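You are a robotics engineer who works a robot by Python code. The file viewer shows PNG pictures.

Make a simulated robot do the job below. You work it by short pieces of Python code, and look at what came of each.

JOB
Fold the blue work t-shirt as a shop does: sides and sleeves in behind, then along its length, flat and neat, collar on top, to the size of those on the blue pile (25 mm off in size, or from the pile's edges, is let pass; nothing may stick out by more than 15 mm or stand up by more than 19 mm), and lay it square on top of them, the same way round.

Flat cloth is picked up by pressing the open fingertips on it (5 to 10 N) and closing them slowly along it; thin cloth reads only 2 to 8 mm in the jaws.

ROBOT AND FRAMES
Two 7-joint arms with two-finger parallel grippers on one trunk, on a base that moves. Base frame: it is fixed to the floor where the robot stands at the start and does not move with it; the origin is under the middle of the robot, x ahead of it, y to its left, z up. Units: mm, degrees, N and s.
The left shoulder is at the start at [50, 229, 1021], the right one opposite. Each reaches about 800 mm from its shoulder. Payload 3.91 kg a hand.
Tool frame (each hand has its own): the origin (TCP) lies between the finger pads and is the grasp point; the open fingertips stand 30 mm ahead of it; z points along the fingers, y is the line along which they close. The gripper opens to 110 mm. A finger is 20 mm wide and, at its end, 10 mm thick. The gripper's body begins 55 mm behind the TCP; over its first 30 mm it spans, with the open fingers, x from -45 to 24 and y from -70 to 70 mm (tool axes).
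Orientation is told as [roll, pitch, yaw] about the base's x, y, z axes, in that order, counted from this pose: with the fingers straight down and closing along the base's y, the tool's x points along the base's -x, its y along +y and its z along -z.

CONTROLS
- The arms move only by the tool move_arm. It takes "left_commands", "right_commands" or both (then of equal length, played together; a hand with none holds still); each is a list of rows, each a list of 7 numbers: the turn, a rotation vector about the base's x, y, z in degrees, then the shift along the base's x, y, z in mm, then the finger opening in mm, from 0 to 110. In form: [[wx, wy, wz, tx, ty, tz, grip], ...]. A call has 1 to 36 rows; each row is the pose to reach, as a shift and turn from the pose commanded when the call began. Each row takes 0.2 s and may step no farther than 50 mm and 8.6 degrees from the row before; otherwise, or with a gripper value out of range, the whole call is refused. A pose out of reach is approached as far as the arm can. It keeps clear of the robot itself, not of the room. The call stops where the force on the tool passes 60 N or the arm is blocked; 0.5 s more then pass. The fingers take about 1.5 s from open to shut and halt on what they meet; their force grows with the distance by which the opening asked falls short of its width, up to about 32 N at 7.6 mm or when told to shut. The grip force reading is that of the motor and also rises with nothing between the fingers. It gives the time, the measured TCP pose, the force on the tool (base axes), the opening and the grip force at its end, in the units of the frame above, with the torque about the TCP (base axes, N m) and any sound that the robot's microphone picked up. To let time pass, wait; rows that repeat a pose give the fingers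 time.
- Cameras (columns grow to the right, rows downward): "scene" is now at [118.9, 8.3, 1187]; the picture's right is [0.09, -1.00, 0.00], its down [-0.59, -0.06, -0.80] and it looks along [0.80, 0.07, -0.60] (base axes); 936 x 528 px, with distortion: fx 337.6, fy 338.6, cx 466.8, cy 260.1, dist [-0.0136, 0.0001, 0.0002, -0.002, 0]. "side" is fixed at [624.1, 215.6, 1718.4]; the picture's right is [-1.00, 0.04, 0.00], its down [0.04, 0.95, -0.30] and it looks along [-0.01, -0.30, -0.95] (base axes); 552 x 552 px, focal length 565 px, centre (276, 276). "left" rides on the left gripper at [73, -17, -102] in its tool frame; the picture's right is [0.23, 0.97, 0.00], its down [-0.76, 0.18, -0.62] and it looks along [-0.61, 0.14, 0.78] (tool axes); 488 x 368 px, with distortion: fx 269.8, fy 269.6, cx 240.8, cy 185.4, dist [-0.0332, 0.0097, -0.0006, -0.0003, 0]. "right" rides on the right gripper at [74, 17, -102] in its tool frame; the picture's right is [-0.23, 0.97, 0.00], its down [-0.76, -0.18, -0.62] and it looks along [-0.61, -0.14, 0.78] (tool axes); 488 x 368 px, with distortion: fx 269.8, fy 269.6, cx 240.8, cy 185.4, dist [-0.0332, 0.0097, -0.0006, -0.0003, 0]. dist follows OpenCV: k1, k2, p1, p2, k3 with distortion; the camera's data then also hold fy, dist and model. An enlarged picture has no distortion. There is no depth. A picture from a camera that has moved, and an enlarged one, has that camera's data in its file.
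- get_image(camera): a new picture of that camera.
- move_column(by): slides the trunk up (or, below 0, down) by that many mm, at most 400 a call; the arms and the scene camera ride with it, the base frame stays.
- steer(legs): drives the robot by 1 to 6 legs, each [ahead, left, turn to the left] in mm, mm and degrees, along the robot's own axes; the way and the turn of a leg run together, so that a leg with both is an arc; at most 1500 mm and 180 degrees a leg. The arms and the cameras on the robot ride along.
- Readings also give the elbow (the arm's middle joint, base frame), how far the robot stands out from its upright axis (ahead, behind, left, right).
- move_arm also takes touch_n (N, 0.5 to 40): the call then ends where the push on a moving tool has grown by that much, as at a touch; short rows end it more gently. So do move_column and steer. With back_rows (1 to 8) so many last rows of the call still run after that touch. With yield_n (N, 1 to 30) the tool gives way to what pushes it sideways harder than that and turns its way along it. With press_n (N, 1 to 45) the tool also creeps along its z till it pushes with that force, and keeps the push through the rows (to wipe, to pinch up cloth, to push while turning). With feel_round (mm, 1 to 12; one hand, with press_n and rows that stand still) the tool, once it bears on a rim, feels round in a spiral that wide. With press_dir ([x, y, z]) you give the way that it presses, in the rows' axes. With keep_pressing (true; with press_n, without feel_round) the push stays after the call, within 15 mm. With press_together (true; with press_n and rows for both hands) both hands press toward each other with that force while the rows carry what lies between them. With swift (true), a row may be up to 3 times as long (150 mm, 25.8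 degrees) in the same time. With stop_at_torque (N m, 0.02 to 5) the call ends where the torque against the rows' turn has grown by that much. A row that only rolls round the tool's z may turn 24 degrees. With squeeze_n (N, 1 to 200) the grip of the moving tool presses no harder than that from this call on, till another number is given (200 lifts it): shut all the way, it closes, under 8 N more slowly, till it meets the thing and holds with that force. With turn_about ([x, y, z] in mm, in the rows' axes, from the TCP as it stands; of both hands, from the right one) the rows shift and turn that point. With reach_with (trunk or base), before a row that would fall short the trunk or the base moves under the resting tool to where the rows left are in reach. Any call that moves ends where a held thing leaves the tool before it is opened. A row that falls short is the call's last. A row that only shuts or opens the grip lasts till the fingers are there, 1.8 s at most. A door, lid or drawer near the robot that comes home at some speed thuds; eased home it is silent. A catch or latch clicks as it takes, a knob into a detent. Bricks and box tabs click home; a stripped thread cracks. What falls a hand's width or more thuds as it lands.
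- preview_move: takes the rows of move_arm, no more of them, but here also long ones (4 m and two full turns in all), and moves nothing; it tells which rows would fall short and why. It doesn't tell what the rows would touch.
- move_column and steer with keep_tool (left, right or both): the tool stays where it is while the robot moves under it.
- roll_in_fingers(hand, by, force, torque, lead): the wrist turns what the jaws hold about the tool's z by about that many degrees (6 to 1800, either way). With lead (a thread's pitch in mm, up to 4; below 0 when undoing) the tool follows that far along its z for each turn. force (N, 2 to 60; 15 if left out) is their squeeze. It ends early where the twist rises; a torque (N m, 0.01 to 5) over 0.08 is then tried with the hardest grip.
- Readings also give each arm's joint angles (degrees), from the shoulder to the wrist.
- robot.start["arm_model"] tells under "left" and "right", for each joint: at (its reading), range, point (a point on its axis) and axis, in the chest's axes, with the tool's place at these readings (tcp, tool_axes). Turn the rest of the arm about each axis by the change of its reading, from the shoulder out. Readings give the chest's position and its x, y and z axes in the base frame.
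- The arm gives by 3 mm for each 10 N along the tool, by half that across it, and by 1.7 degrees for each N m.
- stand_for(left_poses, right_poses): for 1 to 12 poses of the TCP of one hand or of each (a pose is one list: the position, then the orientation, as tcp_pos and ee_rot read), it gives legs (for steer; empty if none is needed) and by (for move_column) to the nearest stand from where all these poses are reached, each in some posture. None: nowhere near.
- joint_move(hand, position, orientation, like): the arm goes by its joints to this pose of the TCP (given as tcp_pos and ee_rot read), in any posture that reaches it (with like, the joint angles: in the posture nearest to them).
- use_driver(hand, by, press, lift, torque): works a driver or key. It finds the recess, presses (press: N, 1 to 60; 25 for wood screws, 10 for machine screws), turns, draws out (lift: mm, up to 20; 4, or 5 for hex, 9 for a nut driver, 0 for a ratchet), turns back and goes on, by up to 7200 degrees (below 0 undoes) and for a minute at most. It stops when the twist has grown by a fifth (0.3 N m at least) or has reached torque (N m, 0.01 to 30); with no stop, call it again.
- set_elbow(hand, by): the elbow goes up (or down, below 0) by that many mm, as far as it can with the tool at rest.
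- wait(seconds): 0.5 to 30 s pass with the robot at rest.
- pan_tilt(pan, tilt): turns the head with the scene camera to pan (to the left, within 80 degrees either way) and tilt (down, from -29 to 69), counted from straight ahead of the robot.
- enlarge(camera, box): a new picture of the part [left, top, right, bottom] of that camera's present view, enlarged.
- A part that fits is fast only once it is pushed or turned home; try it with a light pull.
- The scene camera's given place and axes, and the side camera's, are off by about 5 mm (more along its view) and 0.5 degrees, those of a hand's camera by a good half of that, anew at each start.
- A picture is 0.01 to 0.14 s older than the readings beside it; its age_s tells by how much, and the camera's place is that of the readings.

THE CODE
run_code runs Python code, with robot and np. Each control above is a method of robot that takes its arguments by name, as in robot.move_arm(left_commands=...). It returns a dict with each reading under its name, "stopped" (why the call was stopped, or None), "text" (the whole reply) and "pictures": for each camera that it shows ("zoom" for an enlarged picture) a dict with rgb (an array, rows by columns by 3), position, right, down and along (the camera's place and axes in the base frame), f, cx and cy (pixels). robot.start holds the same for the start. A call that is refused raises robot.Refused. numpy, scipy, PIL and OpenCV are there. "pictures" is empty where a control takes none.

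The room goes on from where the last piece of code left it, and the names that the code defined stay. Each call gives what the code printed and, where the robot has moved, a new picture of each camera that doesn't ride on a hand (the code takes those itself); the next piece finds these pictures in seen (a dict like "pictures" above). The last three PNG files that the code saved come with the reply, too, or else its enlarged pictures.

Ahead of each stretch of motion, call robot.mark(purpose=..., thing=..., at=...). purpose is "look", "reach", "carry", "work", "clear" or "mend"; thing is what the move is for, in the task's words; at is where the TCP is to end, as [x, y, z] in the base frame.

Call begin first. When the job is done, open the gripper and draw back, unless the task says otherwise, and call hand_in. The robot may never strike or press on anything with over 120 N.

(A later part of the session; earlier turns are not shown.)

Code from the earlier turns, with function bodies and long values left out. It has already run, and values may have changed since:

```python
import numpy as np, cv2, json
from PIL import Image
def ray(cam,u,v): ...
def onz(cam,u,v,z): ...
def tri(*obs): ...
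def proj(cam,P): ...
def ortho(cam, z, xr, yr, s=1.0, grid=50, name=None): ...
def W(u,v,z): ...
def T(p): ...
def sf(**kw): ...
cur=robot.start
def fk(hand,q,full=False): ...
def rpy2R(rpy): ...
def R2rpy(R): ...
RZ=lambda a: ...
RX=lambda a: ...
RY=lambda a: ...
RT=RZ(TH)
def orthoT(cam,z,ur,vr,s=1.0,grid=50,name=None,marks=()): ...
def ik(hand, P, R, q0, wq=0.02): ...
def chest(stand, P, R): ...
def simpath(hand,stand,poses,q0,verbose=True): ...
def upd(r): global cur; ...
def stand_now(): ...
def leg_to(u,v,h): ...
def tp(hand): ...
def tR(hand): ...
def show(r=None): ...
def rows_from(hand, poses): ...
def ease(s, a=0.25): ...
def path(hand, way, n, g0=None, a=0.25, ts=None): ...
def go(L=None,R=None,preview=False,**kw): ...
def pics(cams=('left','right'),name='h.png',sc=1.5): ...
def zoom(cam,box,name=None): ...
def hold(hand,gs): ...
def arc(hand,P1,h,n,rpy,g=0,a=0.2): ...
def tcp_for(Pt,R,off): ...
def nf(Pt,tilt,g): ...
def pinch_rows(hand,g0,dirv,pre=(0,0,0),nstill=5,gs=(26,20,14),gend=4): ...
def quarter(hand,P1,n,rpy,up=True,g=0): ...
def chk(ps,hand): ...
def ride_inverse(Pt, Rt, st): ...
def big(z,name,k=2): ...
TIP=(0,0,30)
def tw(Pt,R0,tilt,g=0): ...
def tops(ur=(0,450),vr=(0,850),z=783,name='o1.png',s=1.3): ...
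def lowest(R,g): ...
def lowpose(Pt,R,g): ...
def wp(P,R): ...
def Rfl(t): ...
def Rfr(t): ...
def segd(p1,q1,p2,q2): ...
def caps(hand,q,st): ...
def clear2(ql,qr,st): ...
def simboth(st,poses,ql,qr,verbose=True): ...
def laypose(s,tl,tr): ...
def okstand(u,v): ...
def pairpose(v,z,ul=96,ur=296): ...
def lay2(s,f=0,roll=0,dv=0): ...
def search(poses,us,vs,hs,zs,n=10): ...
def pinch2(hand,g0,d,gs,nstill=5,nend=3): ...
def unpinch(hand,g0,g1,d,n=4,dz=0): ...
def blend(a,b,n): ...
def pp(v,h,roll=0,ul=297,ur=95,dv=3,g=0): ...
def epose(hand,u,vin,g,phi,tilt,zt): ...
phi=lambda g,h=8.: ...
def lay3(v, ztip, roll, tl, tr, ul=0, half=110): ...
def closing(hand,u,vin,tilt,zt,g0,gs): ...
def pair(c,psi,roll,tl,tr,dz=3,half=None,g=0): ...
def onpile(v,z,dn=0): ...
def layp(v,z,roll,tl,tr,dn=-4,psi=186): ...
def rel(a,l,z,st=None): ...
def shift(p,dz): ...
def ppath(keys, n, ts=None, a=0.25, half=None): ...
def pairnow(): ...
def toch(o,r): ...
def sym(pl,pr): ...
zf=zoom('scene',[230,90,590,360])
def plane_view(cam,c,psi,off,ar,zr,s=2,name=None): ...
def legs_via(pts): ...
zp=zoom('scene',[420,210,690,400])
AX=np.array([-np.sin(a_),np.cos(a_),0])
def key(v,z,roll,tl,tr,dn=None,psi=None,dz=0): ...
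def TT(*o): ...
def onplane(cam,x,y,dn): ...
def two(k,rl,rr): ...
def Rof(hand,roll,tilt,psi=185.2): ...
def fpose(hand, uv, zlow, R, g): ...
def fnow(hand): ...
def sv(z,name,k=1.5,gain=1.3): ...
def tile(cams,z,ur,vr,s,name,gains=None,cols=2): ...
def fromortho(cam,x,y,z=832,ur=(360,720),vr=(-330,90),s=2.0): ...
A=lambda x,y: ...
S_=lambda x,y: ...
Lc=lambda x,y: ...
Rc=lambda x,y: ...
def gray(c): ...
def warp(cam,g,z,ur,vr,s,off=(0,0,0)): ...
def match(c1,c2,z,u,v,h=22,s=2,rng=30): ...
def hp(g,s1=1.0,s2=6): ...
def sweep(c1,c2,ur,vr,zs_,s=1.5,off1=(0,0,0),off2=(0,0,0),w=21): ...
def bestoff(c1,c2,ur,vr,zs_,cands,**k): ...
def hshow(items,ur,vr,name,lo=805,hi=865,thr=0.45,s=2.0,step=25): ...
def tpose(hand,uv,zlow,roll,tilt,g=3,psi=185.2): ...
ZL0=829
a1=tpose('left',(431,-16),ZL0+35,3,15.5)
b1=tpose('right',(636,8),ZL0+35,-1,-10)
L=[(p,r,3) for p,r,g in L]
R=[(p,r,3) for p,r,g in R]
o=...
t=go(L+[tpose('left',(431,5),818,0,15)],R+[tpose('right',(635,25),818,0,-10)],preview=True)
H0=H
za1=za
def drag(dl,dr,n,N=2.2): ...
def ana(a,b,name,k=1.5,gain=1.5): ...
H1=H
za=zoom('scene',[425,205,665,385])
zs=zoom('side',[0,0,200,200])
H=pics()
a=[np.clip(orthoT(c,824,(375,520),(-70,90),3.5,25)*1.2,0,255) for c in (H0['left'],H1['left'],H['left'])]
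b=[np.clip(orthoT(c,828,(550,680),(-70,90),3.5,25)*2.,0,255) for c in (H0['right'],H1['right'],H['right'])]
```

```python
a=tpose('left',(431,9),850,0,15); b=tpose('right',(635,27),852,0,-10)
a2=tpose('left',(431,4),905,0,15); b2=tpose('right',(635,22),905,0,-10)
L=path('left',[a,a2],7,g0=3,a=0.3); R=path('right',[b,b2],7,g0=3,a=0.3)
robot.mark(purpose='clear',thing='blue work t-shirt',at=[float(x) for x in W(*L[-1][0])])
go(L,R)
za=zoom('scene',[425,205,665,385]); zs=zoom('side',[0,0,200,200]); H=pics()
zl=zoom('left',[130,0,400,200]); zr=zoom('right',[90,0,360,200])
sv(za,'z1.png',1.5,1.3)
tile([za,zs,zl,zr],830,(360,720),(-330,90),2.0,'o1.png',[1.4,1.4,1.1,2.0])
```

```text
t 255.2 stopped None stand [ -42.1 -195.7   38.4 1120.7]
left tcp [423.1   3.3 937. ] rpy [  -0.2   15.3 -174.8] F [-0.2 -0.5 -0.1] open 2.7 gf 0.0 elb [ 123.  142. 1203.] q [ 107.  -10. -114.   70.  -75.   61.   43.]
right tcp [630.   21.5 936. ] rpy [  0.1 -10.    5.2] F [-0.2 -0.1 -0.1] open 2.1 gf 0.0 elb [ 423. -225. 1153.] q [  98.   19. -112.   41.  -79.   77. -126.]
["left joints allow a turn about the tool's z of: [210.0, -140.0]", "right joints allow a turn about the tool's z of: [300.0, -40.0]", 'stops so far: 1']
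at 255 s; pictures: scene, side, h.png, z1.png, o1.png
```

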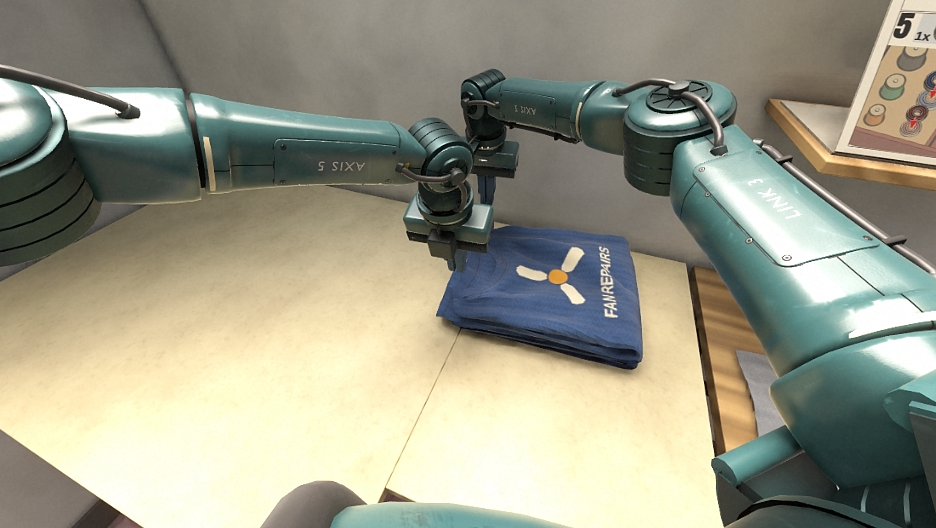

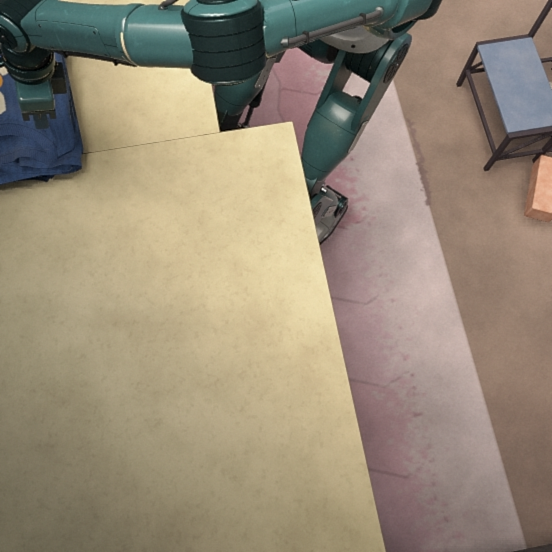

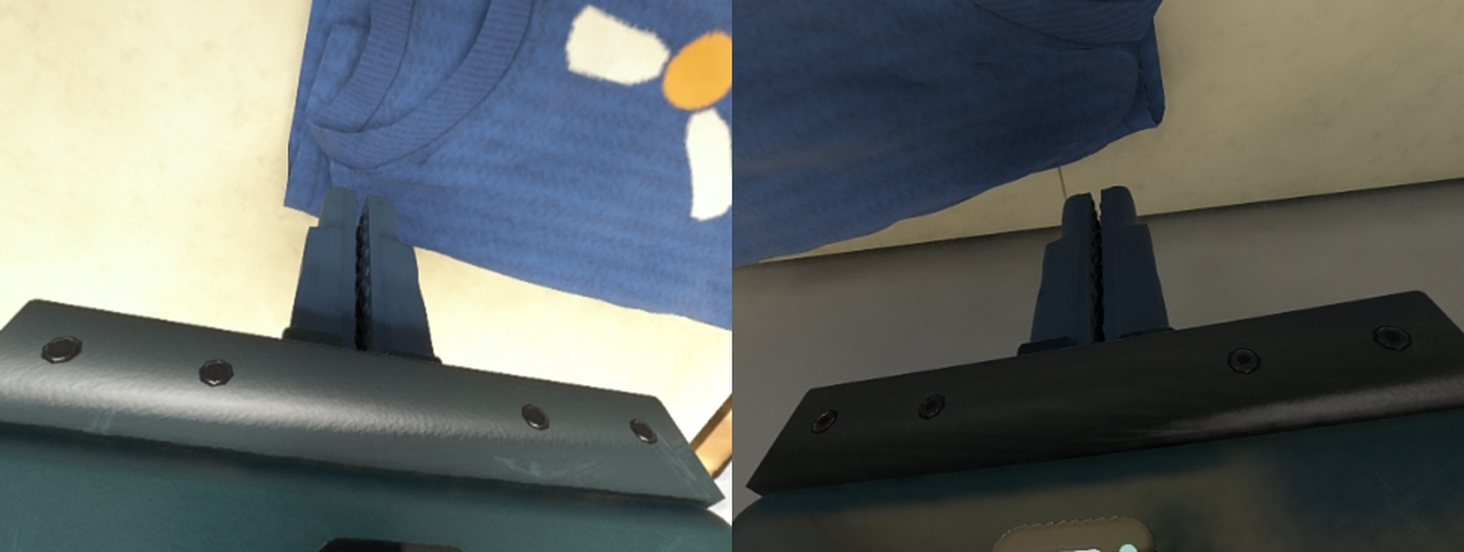

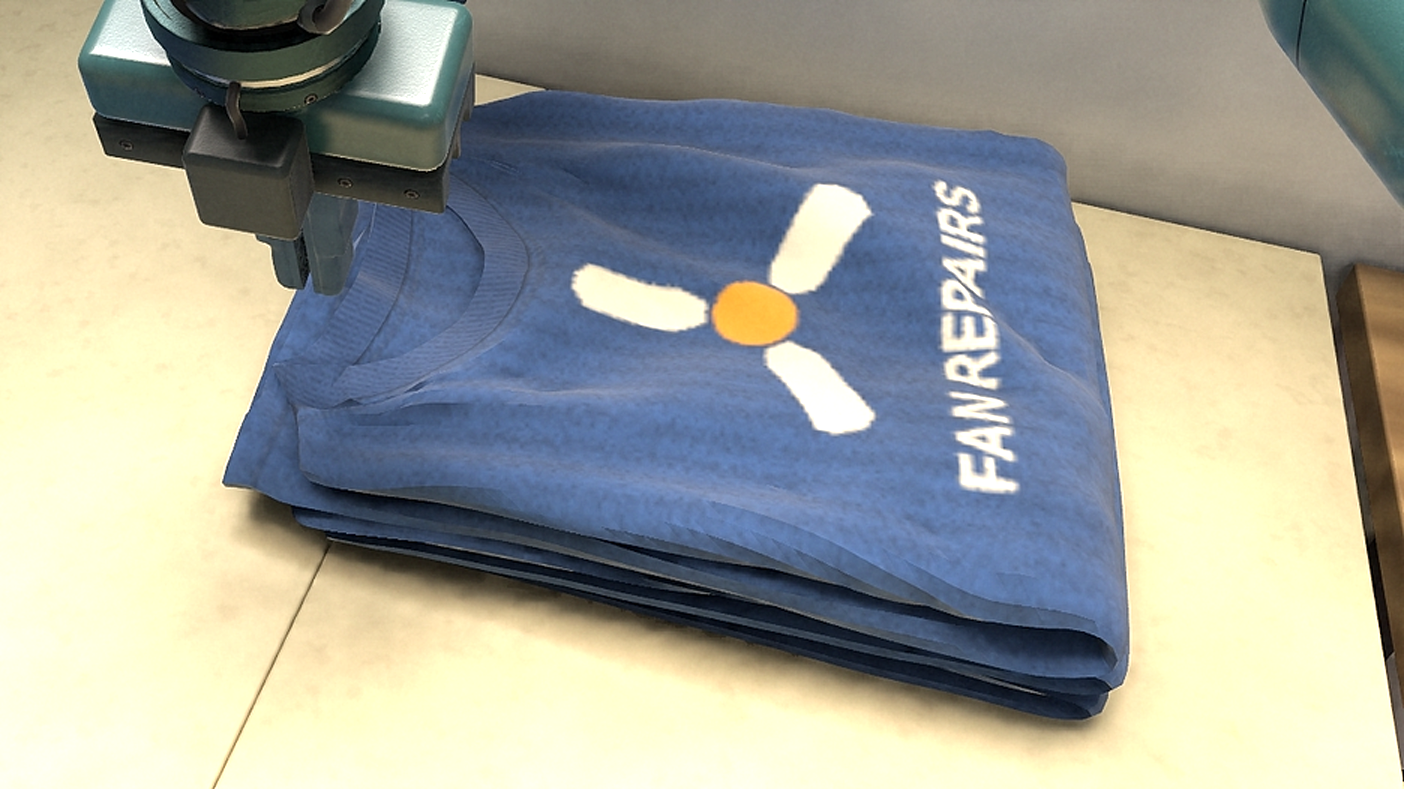

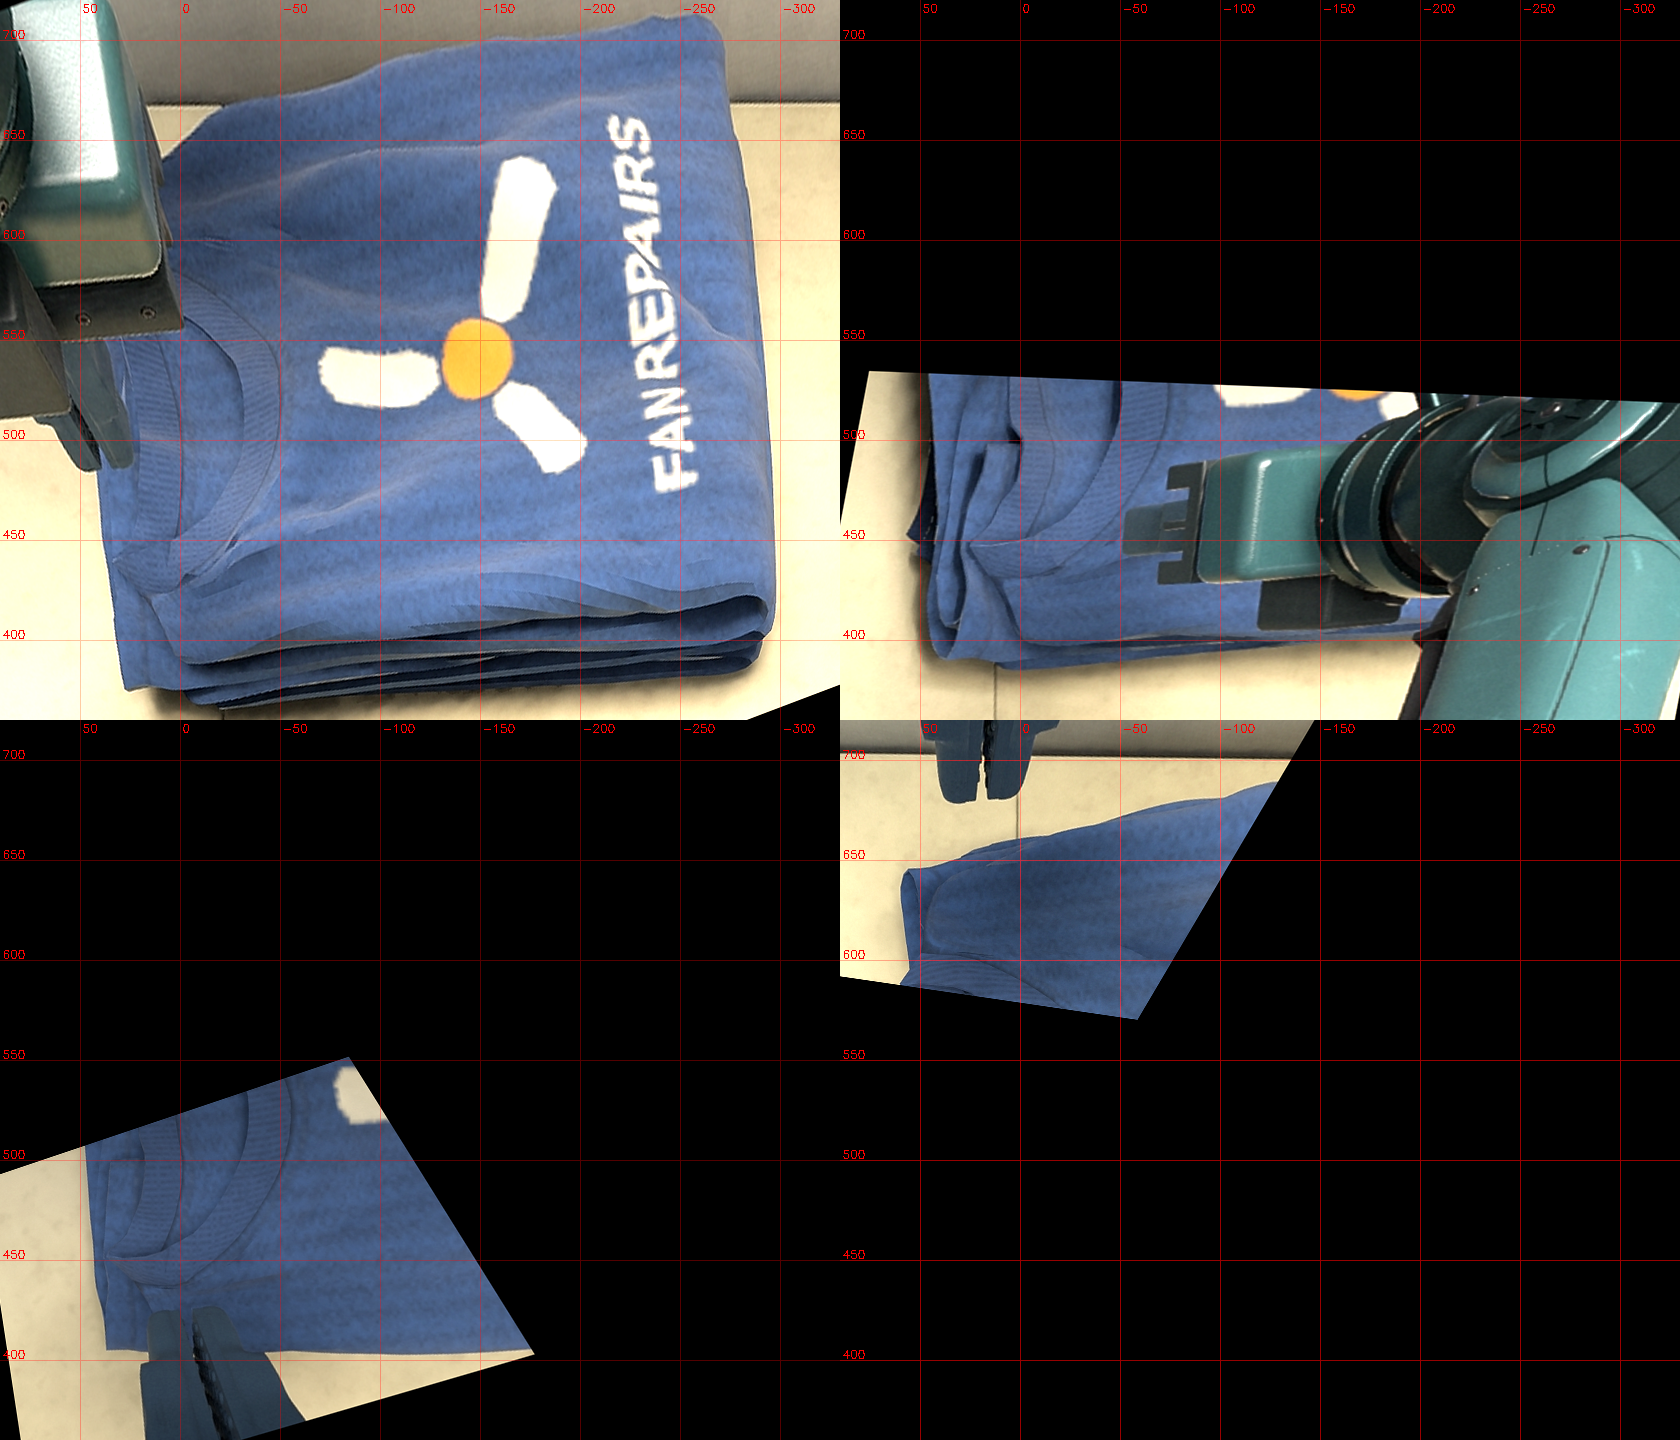

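```python
YAW=-85.3
Ri=rpy2R((0,0,YAW))
def ipose(u,v,ztip,g,R=None):
    R=Ri if R is None else R
    return (tcp_for((u,v,ztip),R,TIP),R,g)
b=ipose(492,-266,897,3); bm=(np.array([570,-130,945.]),rpy2R((0,-4,-40)),3)
a=(np.array([350,140,975.]),Rof('left',0,8,psi=170),3)
R=path('right',[bm,b],16,g0=3,a=0.3); L=path('left',[a],16,g0=3,a=0.3)
o=simboth(stand_now(),[((l[0],l[1]),(r[0],r[1])) for l,r in list(zip(L,R))[1::2]],cur['left_joint angles'],cur['right_joint angles'],verbose=False)
print(o[2:],chk(L,'left'),chk(R,'right'),caps('right',o[1],stand_now())['fore'][0].round(),o[1].round())
t=go(None,R+[ipose(492,-268,815,3),ipose(492,-268,815,110),ipose(625,-258,870,3),ipose(625,-258,815,110)],preview=True)
t=go(L,R,preview=True)
if 'every row' in t and o[3]>8:
    robot.mark(purpose='reach',thing='fold end of the blue work t-shirt',at=[float(x) for x in W(*R[-1][0])])
    go(L,R)
    za=zoom('scene',[425,205,665,385]); zs=zoom('side',[0,0,200,200]); H=pics(); sv(za,'z1.png',1.5,1.3)
```

```text
(np.float64(0.00622227247837548), 25) (np.float64(14.3), np.float64(1.5)) (np.float64(29.0), np.float64(8.1)) [ 377. -543. 1142.] [ 118.   81. -121.  115.  -88.   85.  -23.]
every row is in reach
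every row is in reach
t 258.9 stopped None stand [ -42.1 -195.7   38.4 1118.2]
left tcp [350.2 140.1 974.5] rpy [ -0.1   8.1 169.8] F [-0.3 -0.5  0. ] open 2.7 gf 0.0 elb [  43.  237. 1217.] q [ 110.   14. -112.   80.  -69.   70.   12.]
right tcp [ 492.3 -266.1  926.6] rpy [ -0.3  -0.2 -85.3] F [-0.2  0.1  0.1] open 2.1 gf 0.0 elb [ 377. -541. 1144.] q [ 122.   80. -125.  114.  -87.   85.  -24.]
["left joints allow a turn about the tool's z of: [180.0, -180.0]", "right joints allow a turn about the tool's z of: [190.0, -140.0]", 'stops so far: 1']
at 259 s; pictures: scene, side, h.png, z1.png
```

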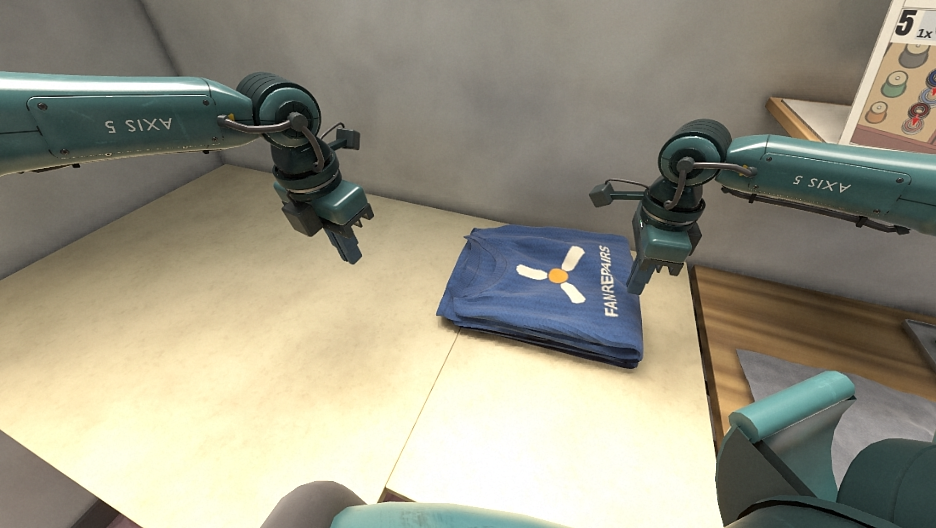

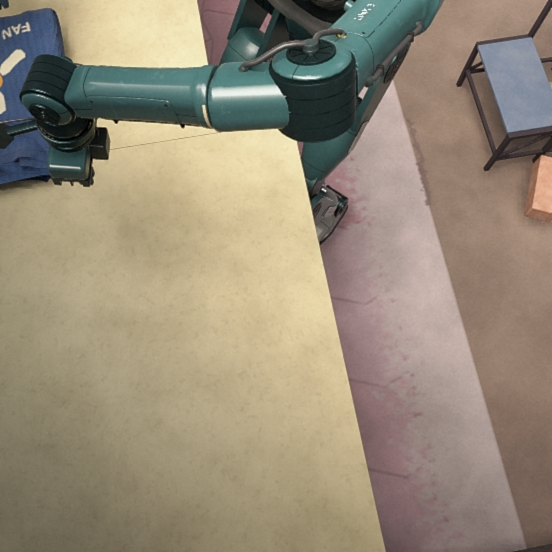

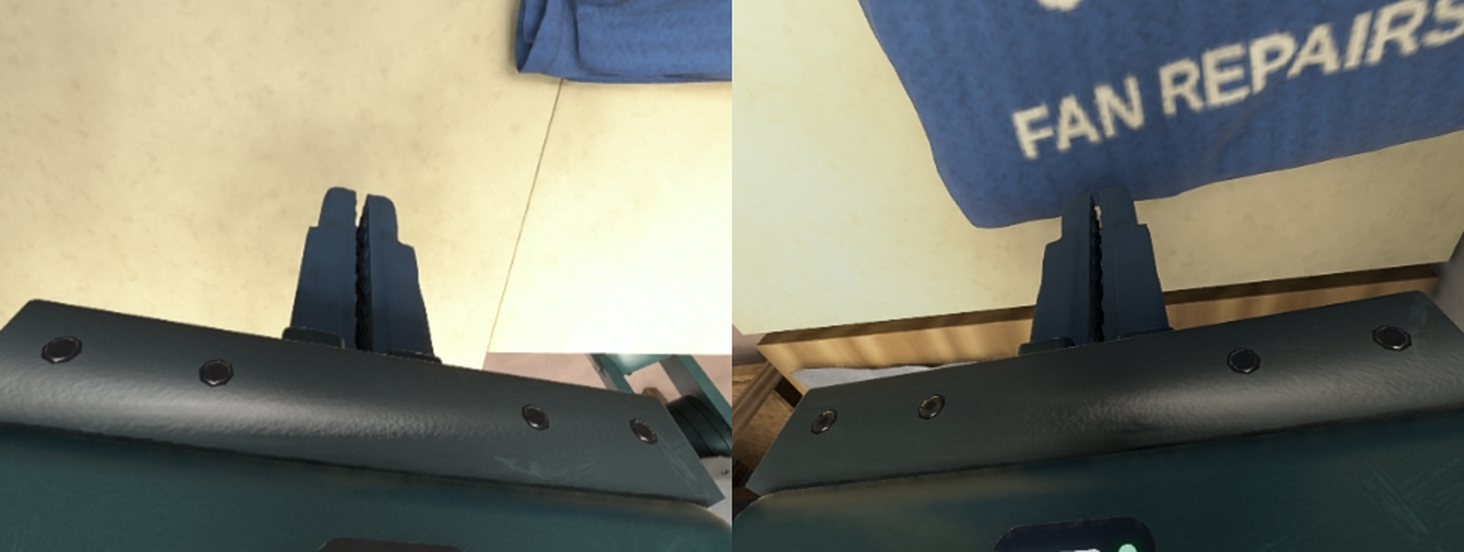

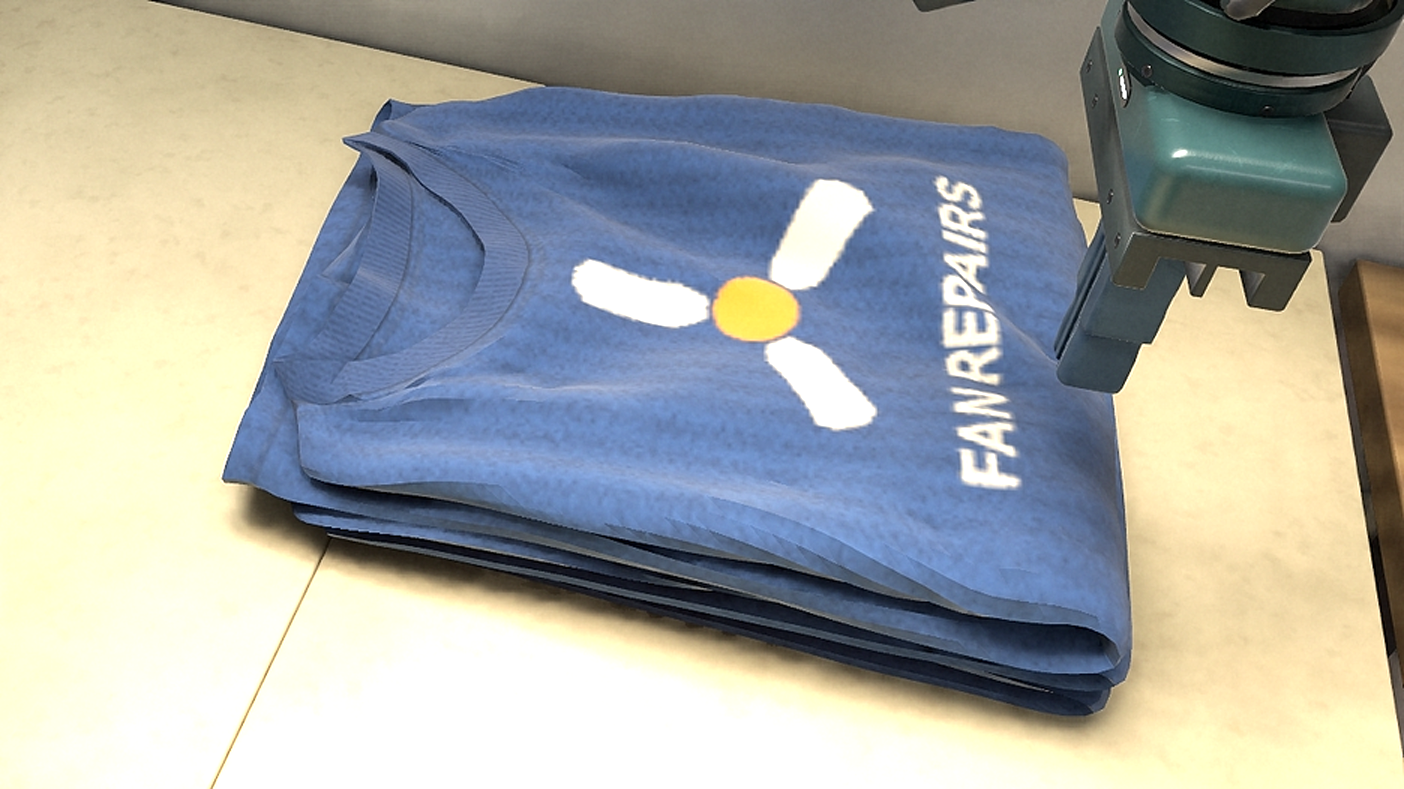

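```python
show()
def marks_h(c1,c2,pts,z=850,h=14,rng=25):
    for n,u,v in pts:
        (p,e),q=match(c1,c2,z,u,v,h=h,rng=rng); print(n,p,e[0],q)
zr=zoom('right',[60,0,488,170]); 
TXT=[('F',462,-236),('AN',490,-235),('RE',530,-230),('PA',560,-226),('IR',595,-222),('S',615,-218)]
marks_h(za,H['right'],TXT)
print('side'); marks_h(za,zs,[('F',462,-236),('A',480,-236),('blade',485,-180)],h=12,rng=35)
tile([za,H['right']],852,(380,720),(-330,-120),3.0,'o1.png',[1.3,1.5])
```

```text
t 258.9 stopped None stand [ -42.1 -195.7   38.4 1118.2]
left tcp [350.2 140.1 974.5] rpy [ -0.1   8.1 169.8] F [-0.3 -0.5  0. ] open 2.7 gf 0.0 elb [  43.  237. 1217.] q [ 110.   14. -112.   80.  -69.   70.   12.]
right tcp [ 492.3 -266.1  926.6] rpy [ -0.3  -0.2 -85.3] F [-0.2  0.1  0.1] open 2.1 gf 0.0 elb [ 377. -541. 1144.] q [ 122.   80. -125.  114.  -87.   85.  -24.]
F [ 465. -239.  848.] 2.8 0.96
AN [ 495. -238.  846.] 2.6 0.74
RE [ 546. -235.  837.] 2.8 0.79
PA [ 572. -231.  841.] 3.1 0.88
IR [ 608. -227.  840.] 2.8 0.83
S [ 630. -223.  840.] 3.0 0.81
side
F [ 452. -235.  867.] 4.4 0.97
A [ 469. -235.  866.] 4.5 0.95
blade [ 481. -181.  860.] 4.5 0.99
at 259 s; pictures: o1.png
```

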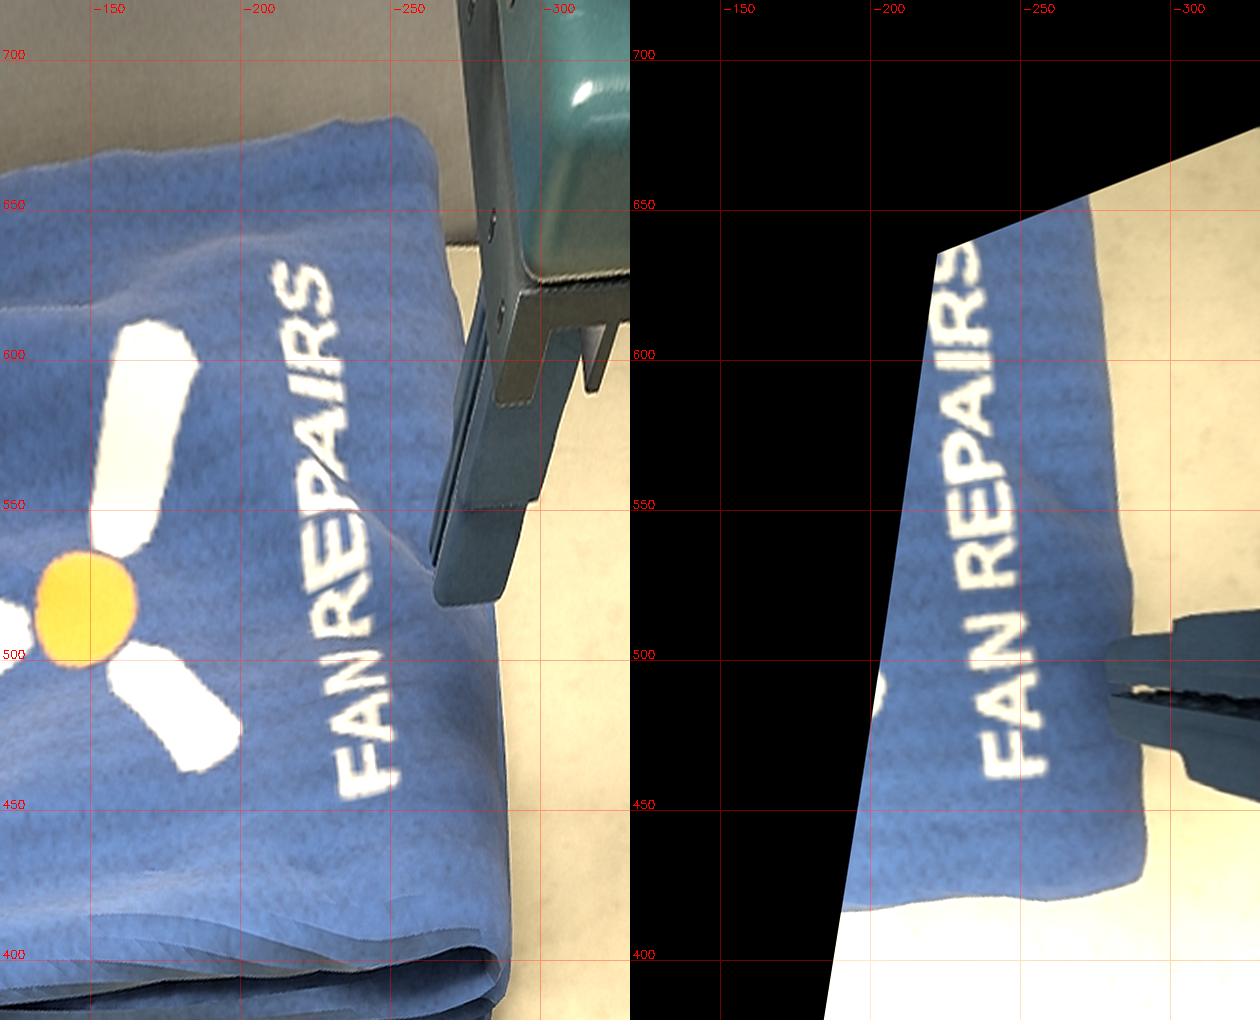

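```python
za3=za
R=path('right',[ipose(490,-268,860,3),ipose(490,-269,820,3)],9,g0=3,a=0.3)
robot.mark(purpose='work',thing='fold end of the blue work t-shirt (press flat)',at=[float(x) for x in W(*R[-1][0])])
go(None,R)
za=zoom('scene',[425,205,665,385]); H=pics(('right',),sc=2); sv(za,'z1.png',1.5,1.3)
```

```text
t 261.2 stopped None stand [ -42.1 -195.7   38.4 1118.1]
left tcp [350.3 139.9 974.7] rpy [ -0.1   8.1 169.8] F [-0.1 -0.4  0.1] open 2.7 gf 0.0 elb [  44.  237. 1217.] q [ 110.   14. -112.   80.  -69.   70.   12.]
right tcp [ 489.6 -269.4  850.8] rpy [  0.3  -0.1 -85.3] F [0.1 0.1 1.9] open 1.9 gf 0.0 elb [ 382. -536. 1128.] q [ 107.   80. -124.  114.  -94.   73.  -22.]
["right joints allow a turn about the tool's z of: [190.0, -150.0]", 'stops so far: 1']
at 261 s; pictures: scene, side, h.png, z1.png
```

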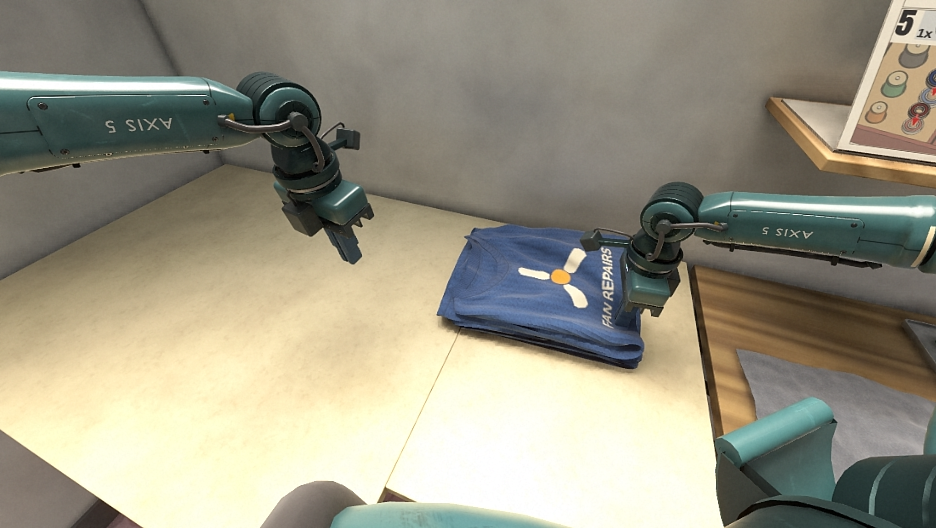

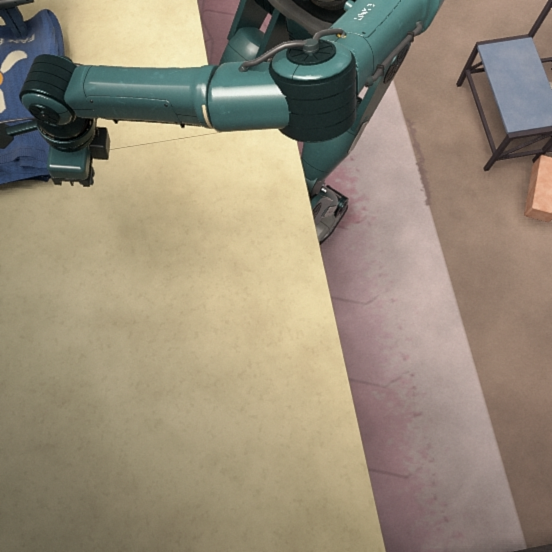

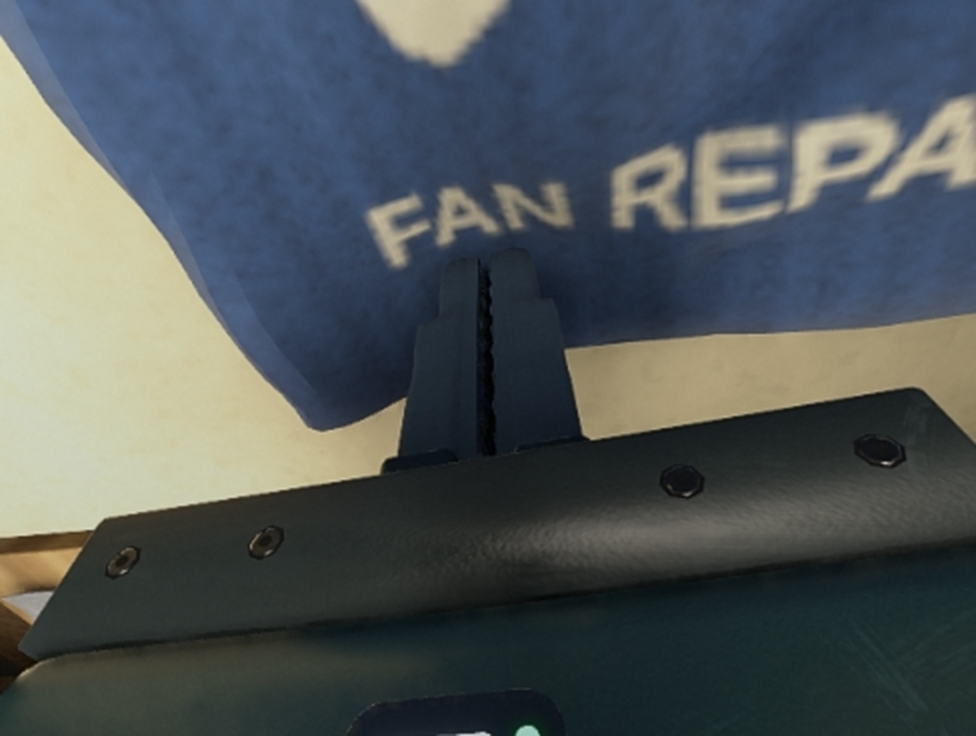

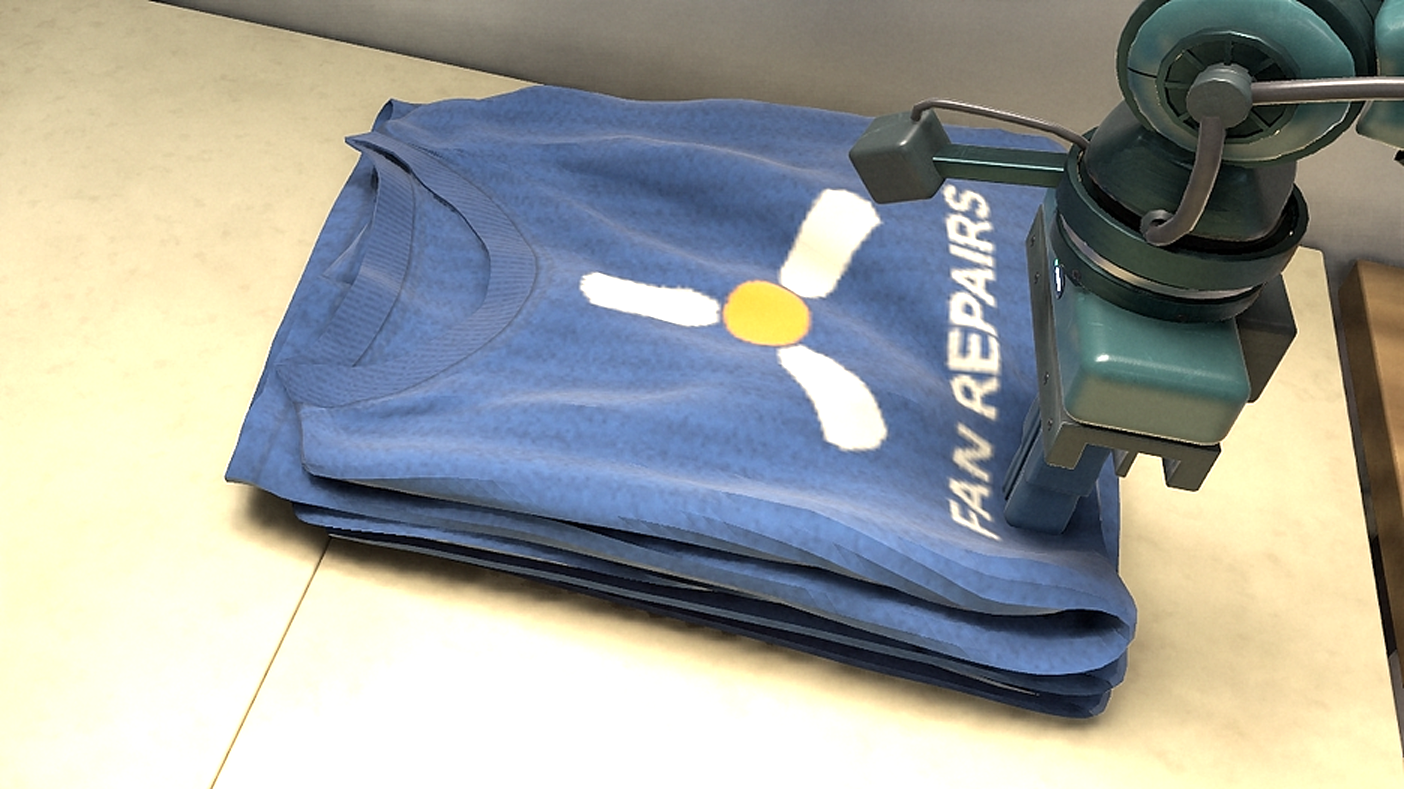

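```python
R=[ipose(489,-270,820,g) for g in (14,28,42,56,70,84,98,106,106,106)]+[ipose(489,-270,z,106) for z in (826,840,860,880,893,897)]
robot.mark(purpose='work',thing='fold end of the blue work t-shirt (press flat)',at=[float(x) for x in W(*R[-1][0])])
go(None,R)
za=zoom('scene',[425,205,665,385]); zs=zoom('side',[0,0,200,200]); H=pics(('right',),sc=2); sv(za,'z1.png',1.5,1.3)
marks_h(za,H['right'],TXT)
print('side'); marks_h(za,zs,[('F',462,-236),('A',480,-236),('blade',485,-180)],h=12,rng=35)
```

```text
t 265.9 stopped None stand [ -42.1 -195.7   38.4 1118.1]
left tcp [350.4 140.  974.7] rpy [ -0.1   8.1 169.8] F [-0.3 -0.6  0. ] open 2.7 gf 0.0 elb [  44.  237. 1217.] q [ 110.   14. -112.   80.  -69.   70.   12.]
right tcp [ 488.4 -269.7  926.5] rpy [  0.1   0.5 -85.2] F [-0.2 -0.2  0. ] open 106.4 gf 0.1 elb [ 372. -548. 1133.] q [ 114.   83. -116.  116.  -88.   86.  -24.]
["right joints allow a turn about the tool's z of: [190.0, -140.0]", 'stops so far: 1']
F [ 484. -243.  827.] 2.3 0.71
AN [ 511. -242.  830.] 2.5 0.71
RE [ 559. -238.  824.] 2.4 0.86
PA [ 582. -232.  832.] 2.8 0.79
IR [ 611. -227.  838.] 2.4 0.87
S [ 631. -223.  838.] 2.6 0.76
side
F [ 470. -239.  847.] 4.1 0.87
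A [ 486. -239.  850.] 4.6 0.79
blade [ 481. -182.  859.] 4.5 1.0
at 266 s; pictures: scene, side, h.png, z1.png
```

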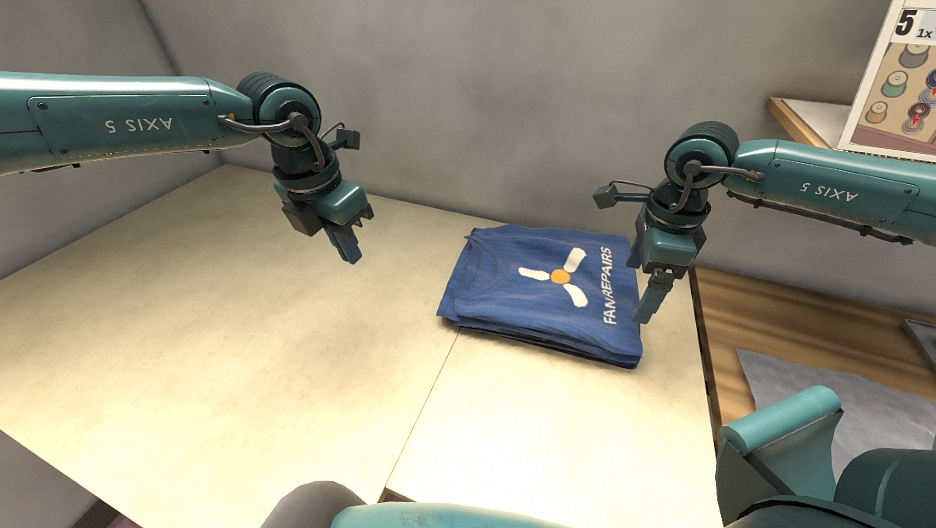

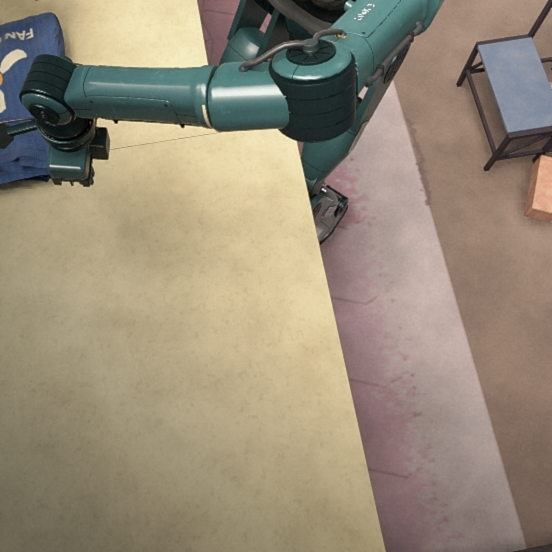

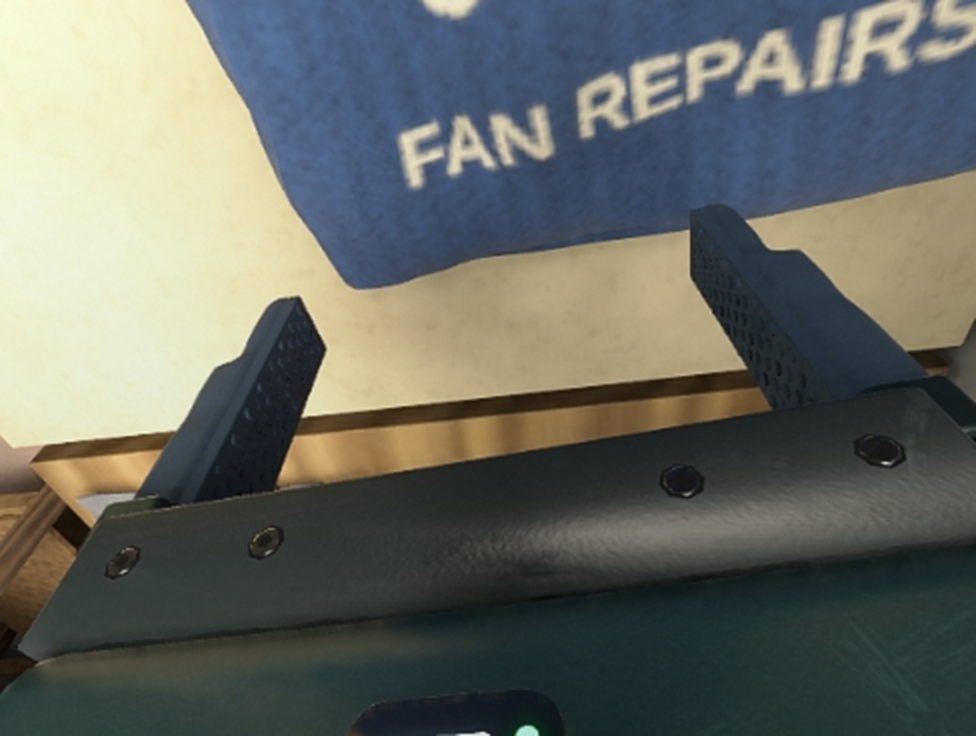

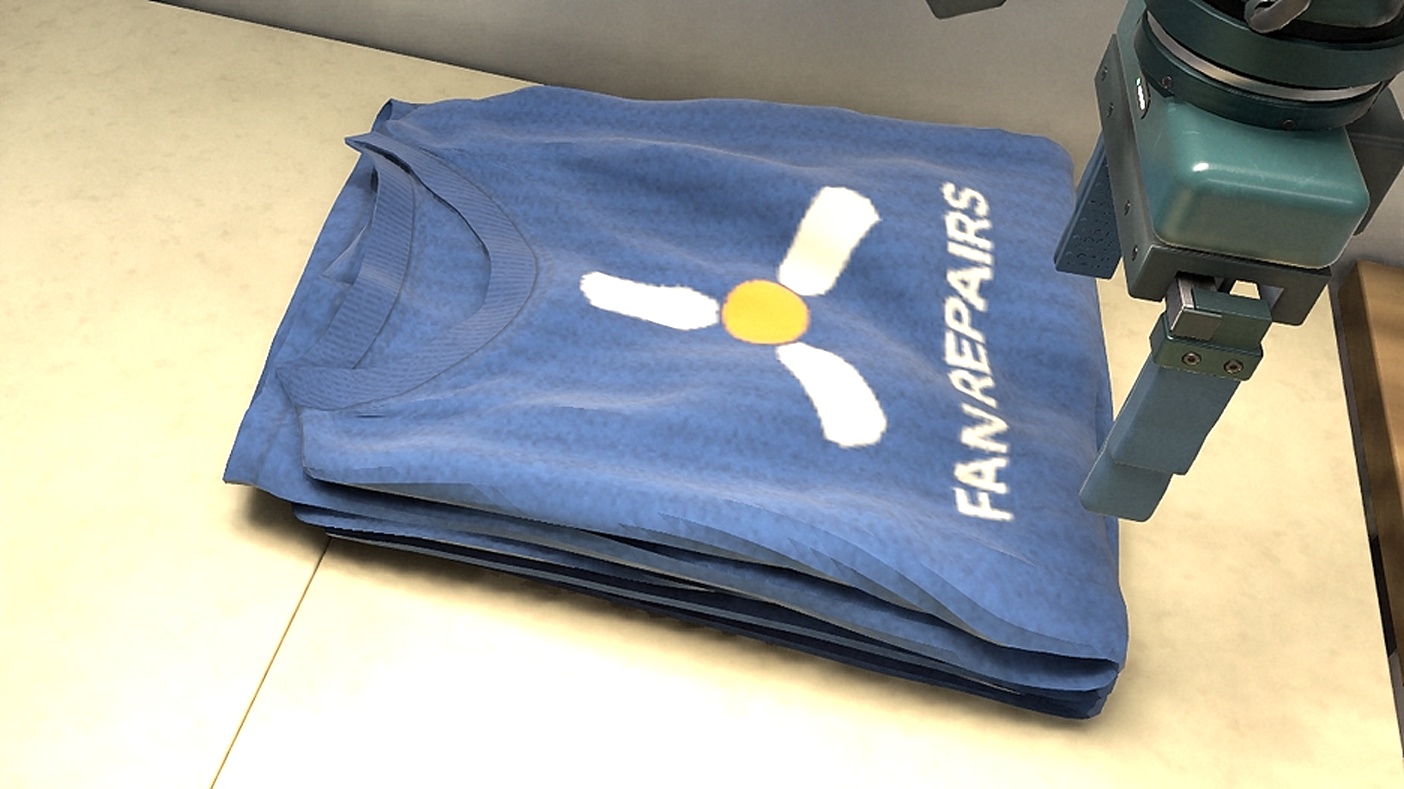

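```python
w=[ipose(560,-263,895,45),ipose(618,-259,880,3),ipose(620,-260,850,3),ipose(620,-260,820,3)]
R=path('right',w,16,a=0.25,ts=[0.28,0.58,0.76,1])
R+=[ipose(620,-260,820,g) for g in (14,28,42,56,70,84,98,106,106,106)]+[ipose(620,-260,z,106) for z in (826,840,860,880,893,897)]
o=simboth(stand_now(),[((tp('left'),tR('left')),(r[0],r[1])) for r in R[7:16:4]],cur['left_joint angles'],cur['right_joint angles'],verbose=False)
print(chk(R,'right'),caps('right',o[1],stand_now())['fore'][0].round())
# shelf corners from two earlier scene views
print('shelf', TT((seen['scene'],768,98),(zp if False else dict(zp),*proj(zp,onz(seen['scene'],768,98,1090)))) if False else [T(onz(seen['scene'],x,y,z)).round() for x,y in ((768,98),(826,163)) for z in (1070,1100)])
t=go(None,R,preview=True)
```

```text
(np.float64(21.1), np.float64(0.2)) [ 424. -469. 1131.]
shelf [array([ 942., -463., 1070.]), array([ 813., -417., 1100.]), array([ 634., -460., 1070.]), array([ 550., -414., 1100.])]
every row is in reach
at 266 s; pictures: scene, side
```

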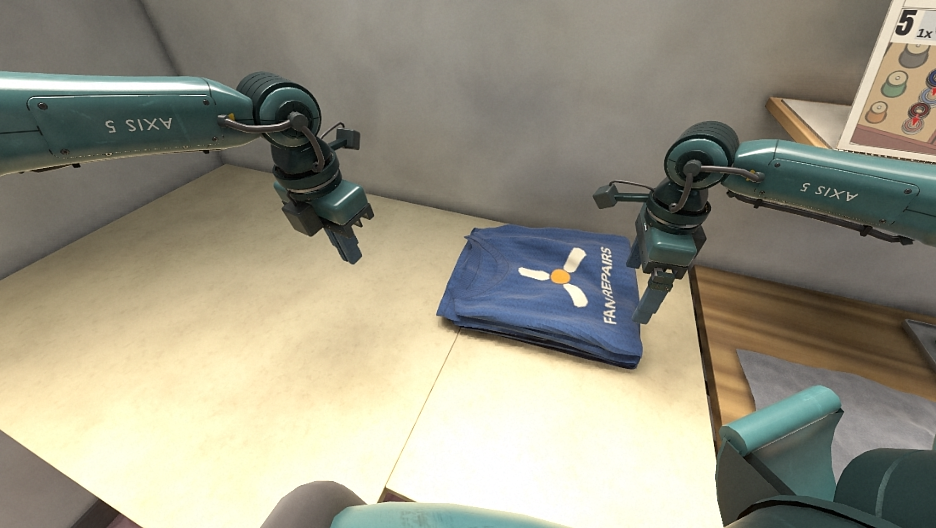

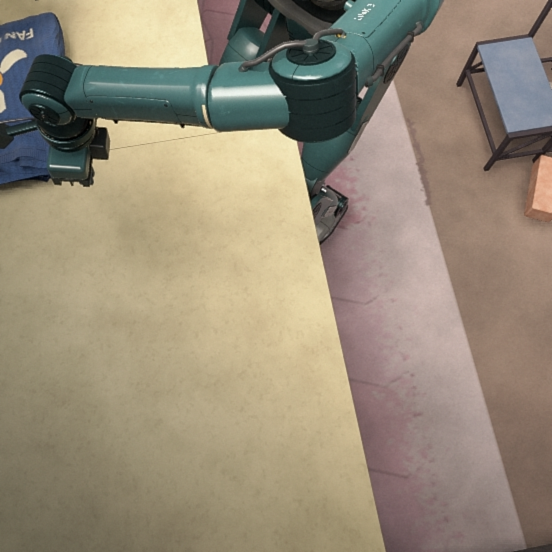

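```python
scn=robot.get_image(camera='scene')['pictures']['scene']; S1=stand_now()
def camat(st):
    M=RT@RZ(st[2]-S1[2])@RT.T; c=dict(scn)
    p=RZ(st[2]-S1[2])@(T(scn['position'])-[S1[0],S1[1],0])+[st[0],st[1],st[3]-S1[3]]
    c['position']=W(*p)
    for k_ in ('right','down','along'): c[k_]=M@np.array(scn[k_])
    return c
cA=camat((-222.2,491.8,-14.4,1161.6)); cB=camat((-42.1,-195.7,38.4,1161.6))
print(T(cA['position']).round(),T(zf['position']).round(),T(cB['position']).round(),T(zp['position']).round())
print('front-left bottom',TT((cA,597,69),(cB,797,204)),TT((cA,597,69),(scn,826,175)))
print('front-left top',TT((cA,597,62),(cB,806,190)),TT((cA,597,62),(scn,832,161)))
print('back-left top',TT((cA,553,46),(cB,755,127)))
z1=zoom('scene',[740,60,936,230]); sv(z1,'z1.png',1.3,1.0)
```

```text
[-123.  440. 1319.] [-121.  439. 1319.] [  59. -148. 1319.] [  59. -148. 1319.]
front-left bottom (array([ 569., -424., 1084.]), [5.4, 5.4]) (array([ 582., -439., 1079.]), [5.5, 5.5])
front-left top (array([ 578., -428., 1100.]), [4.5, 4.5]) (array([ 586., -437., 1096.]), [5.6, 5.6])
back-left top (array([ 718., -387., 1124.]), [1.3, 1.3])
at 266 s; pictures: z1.png
```

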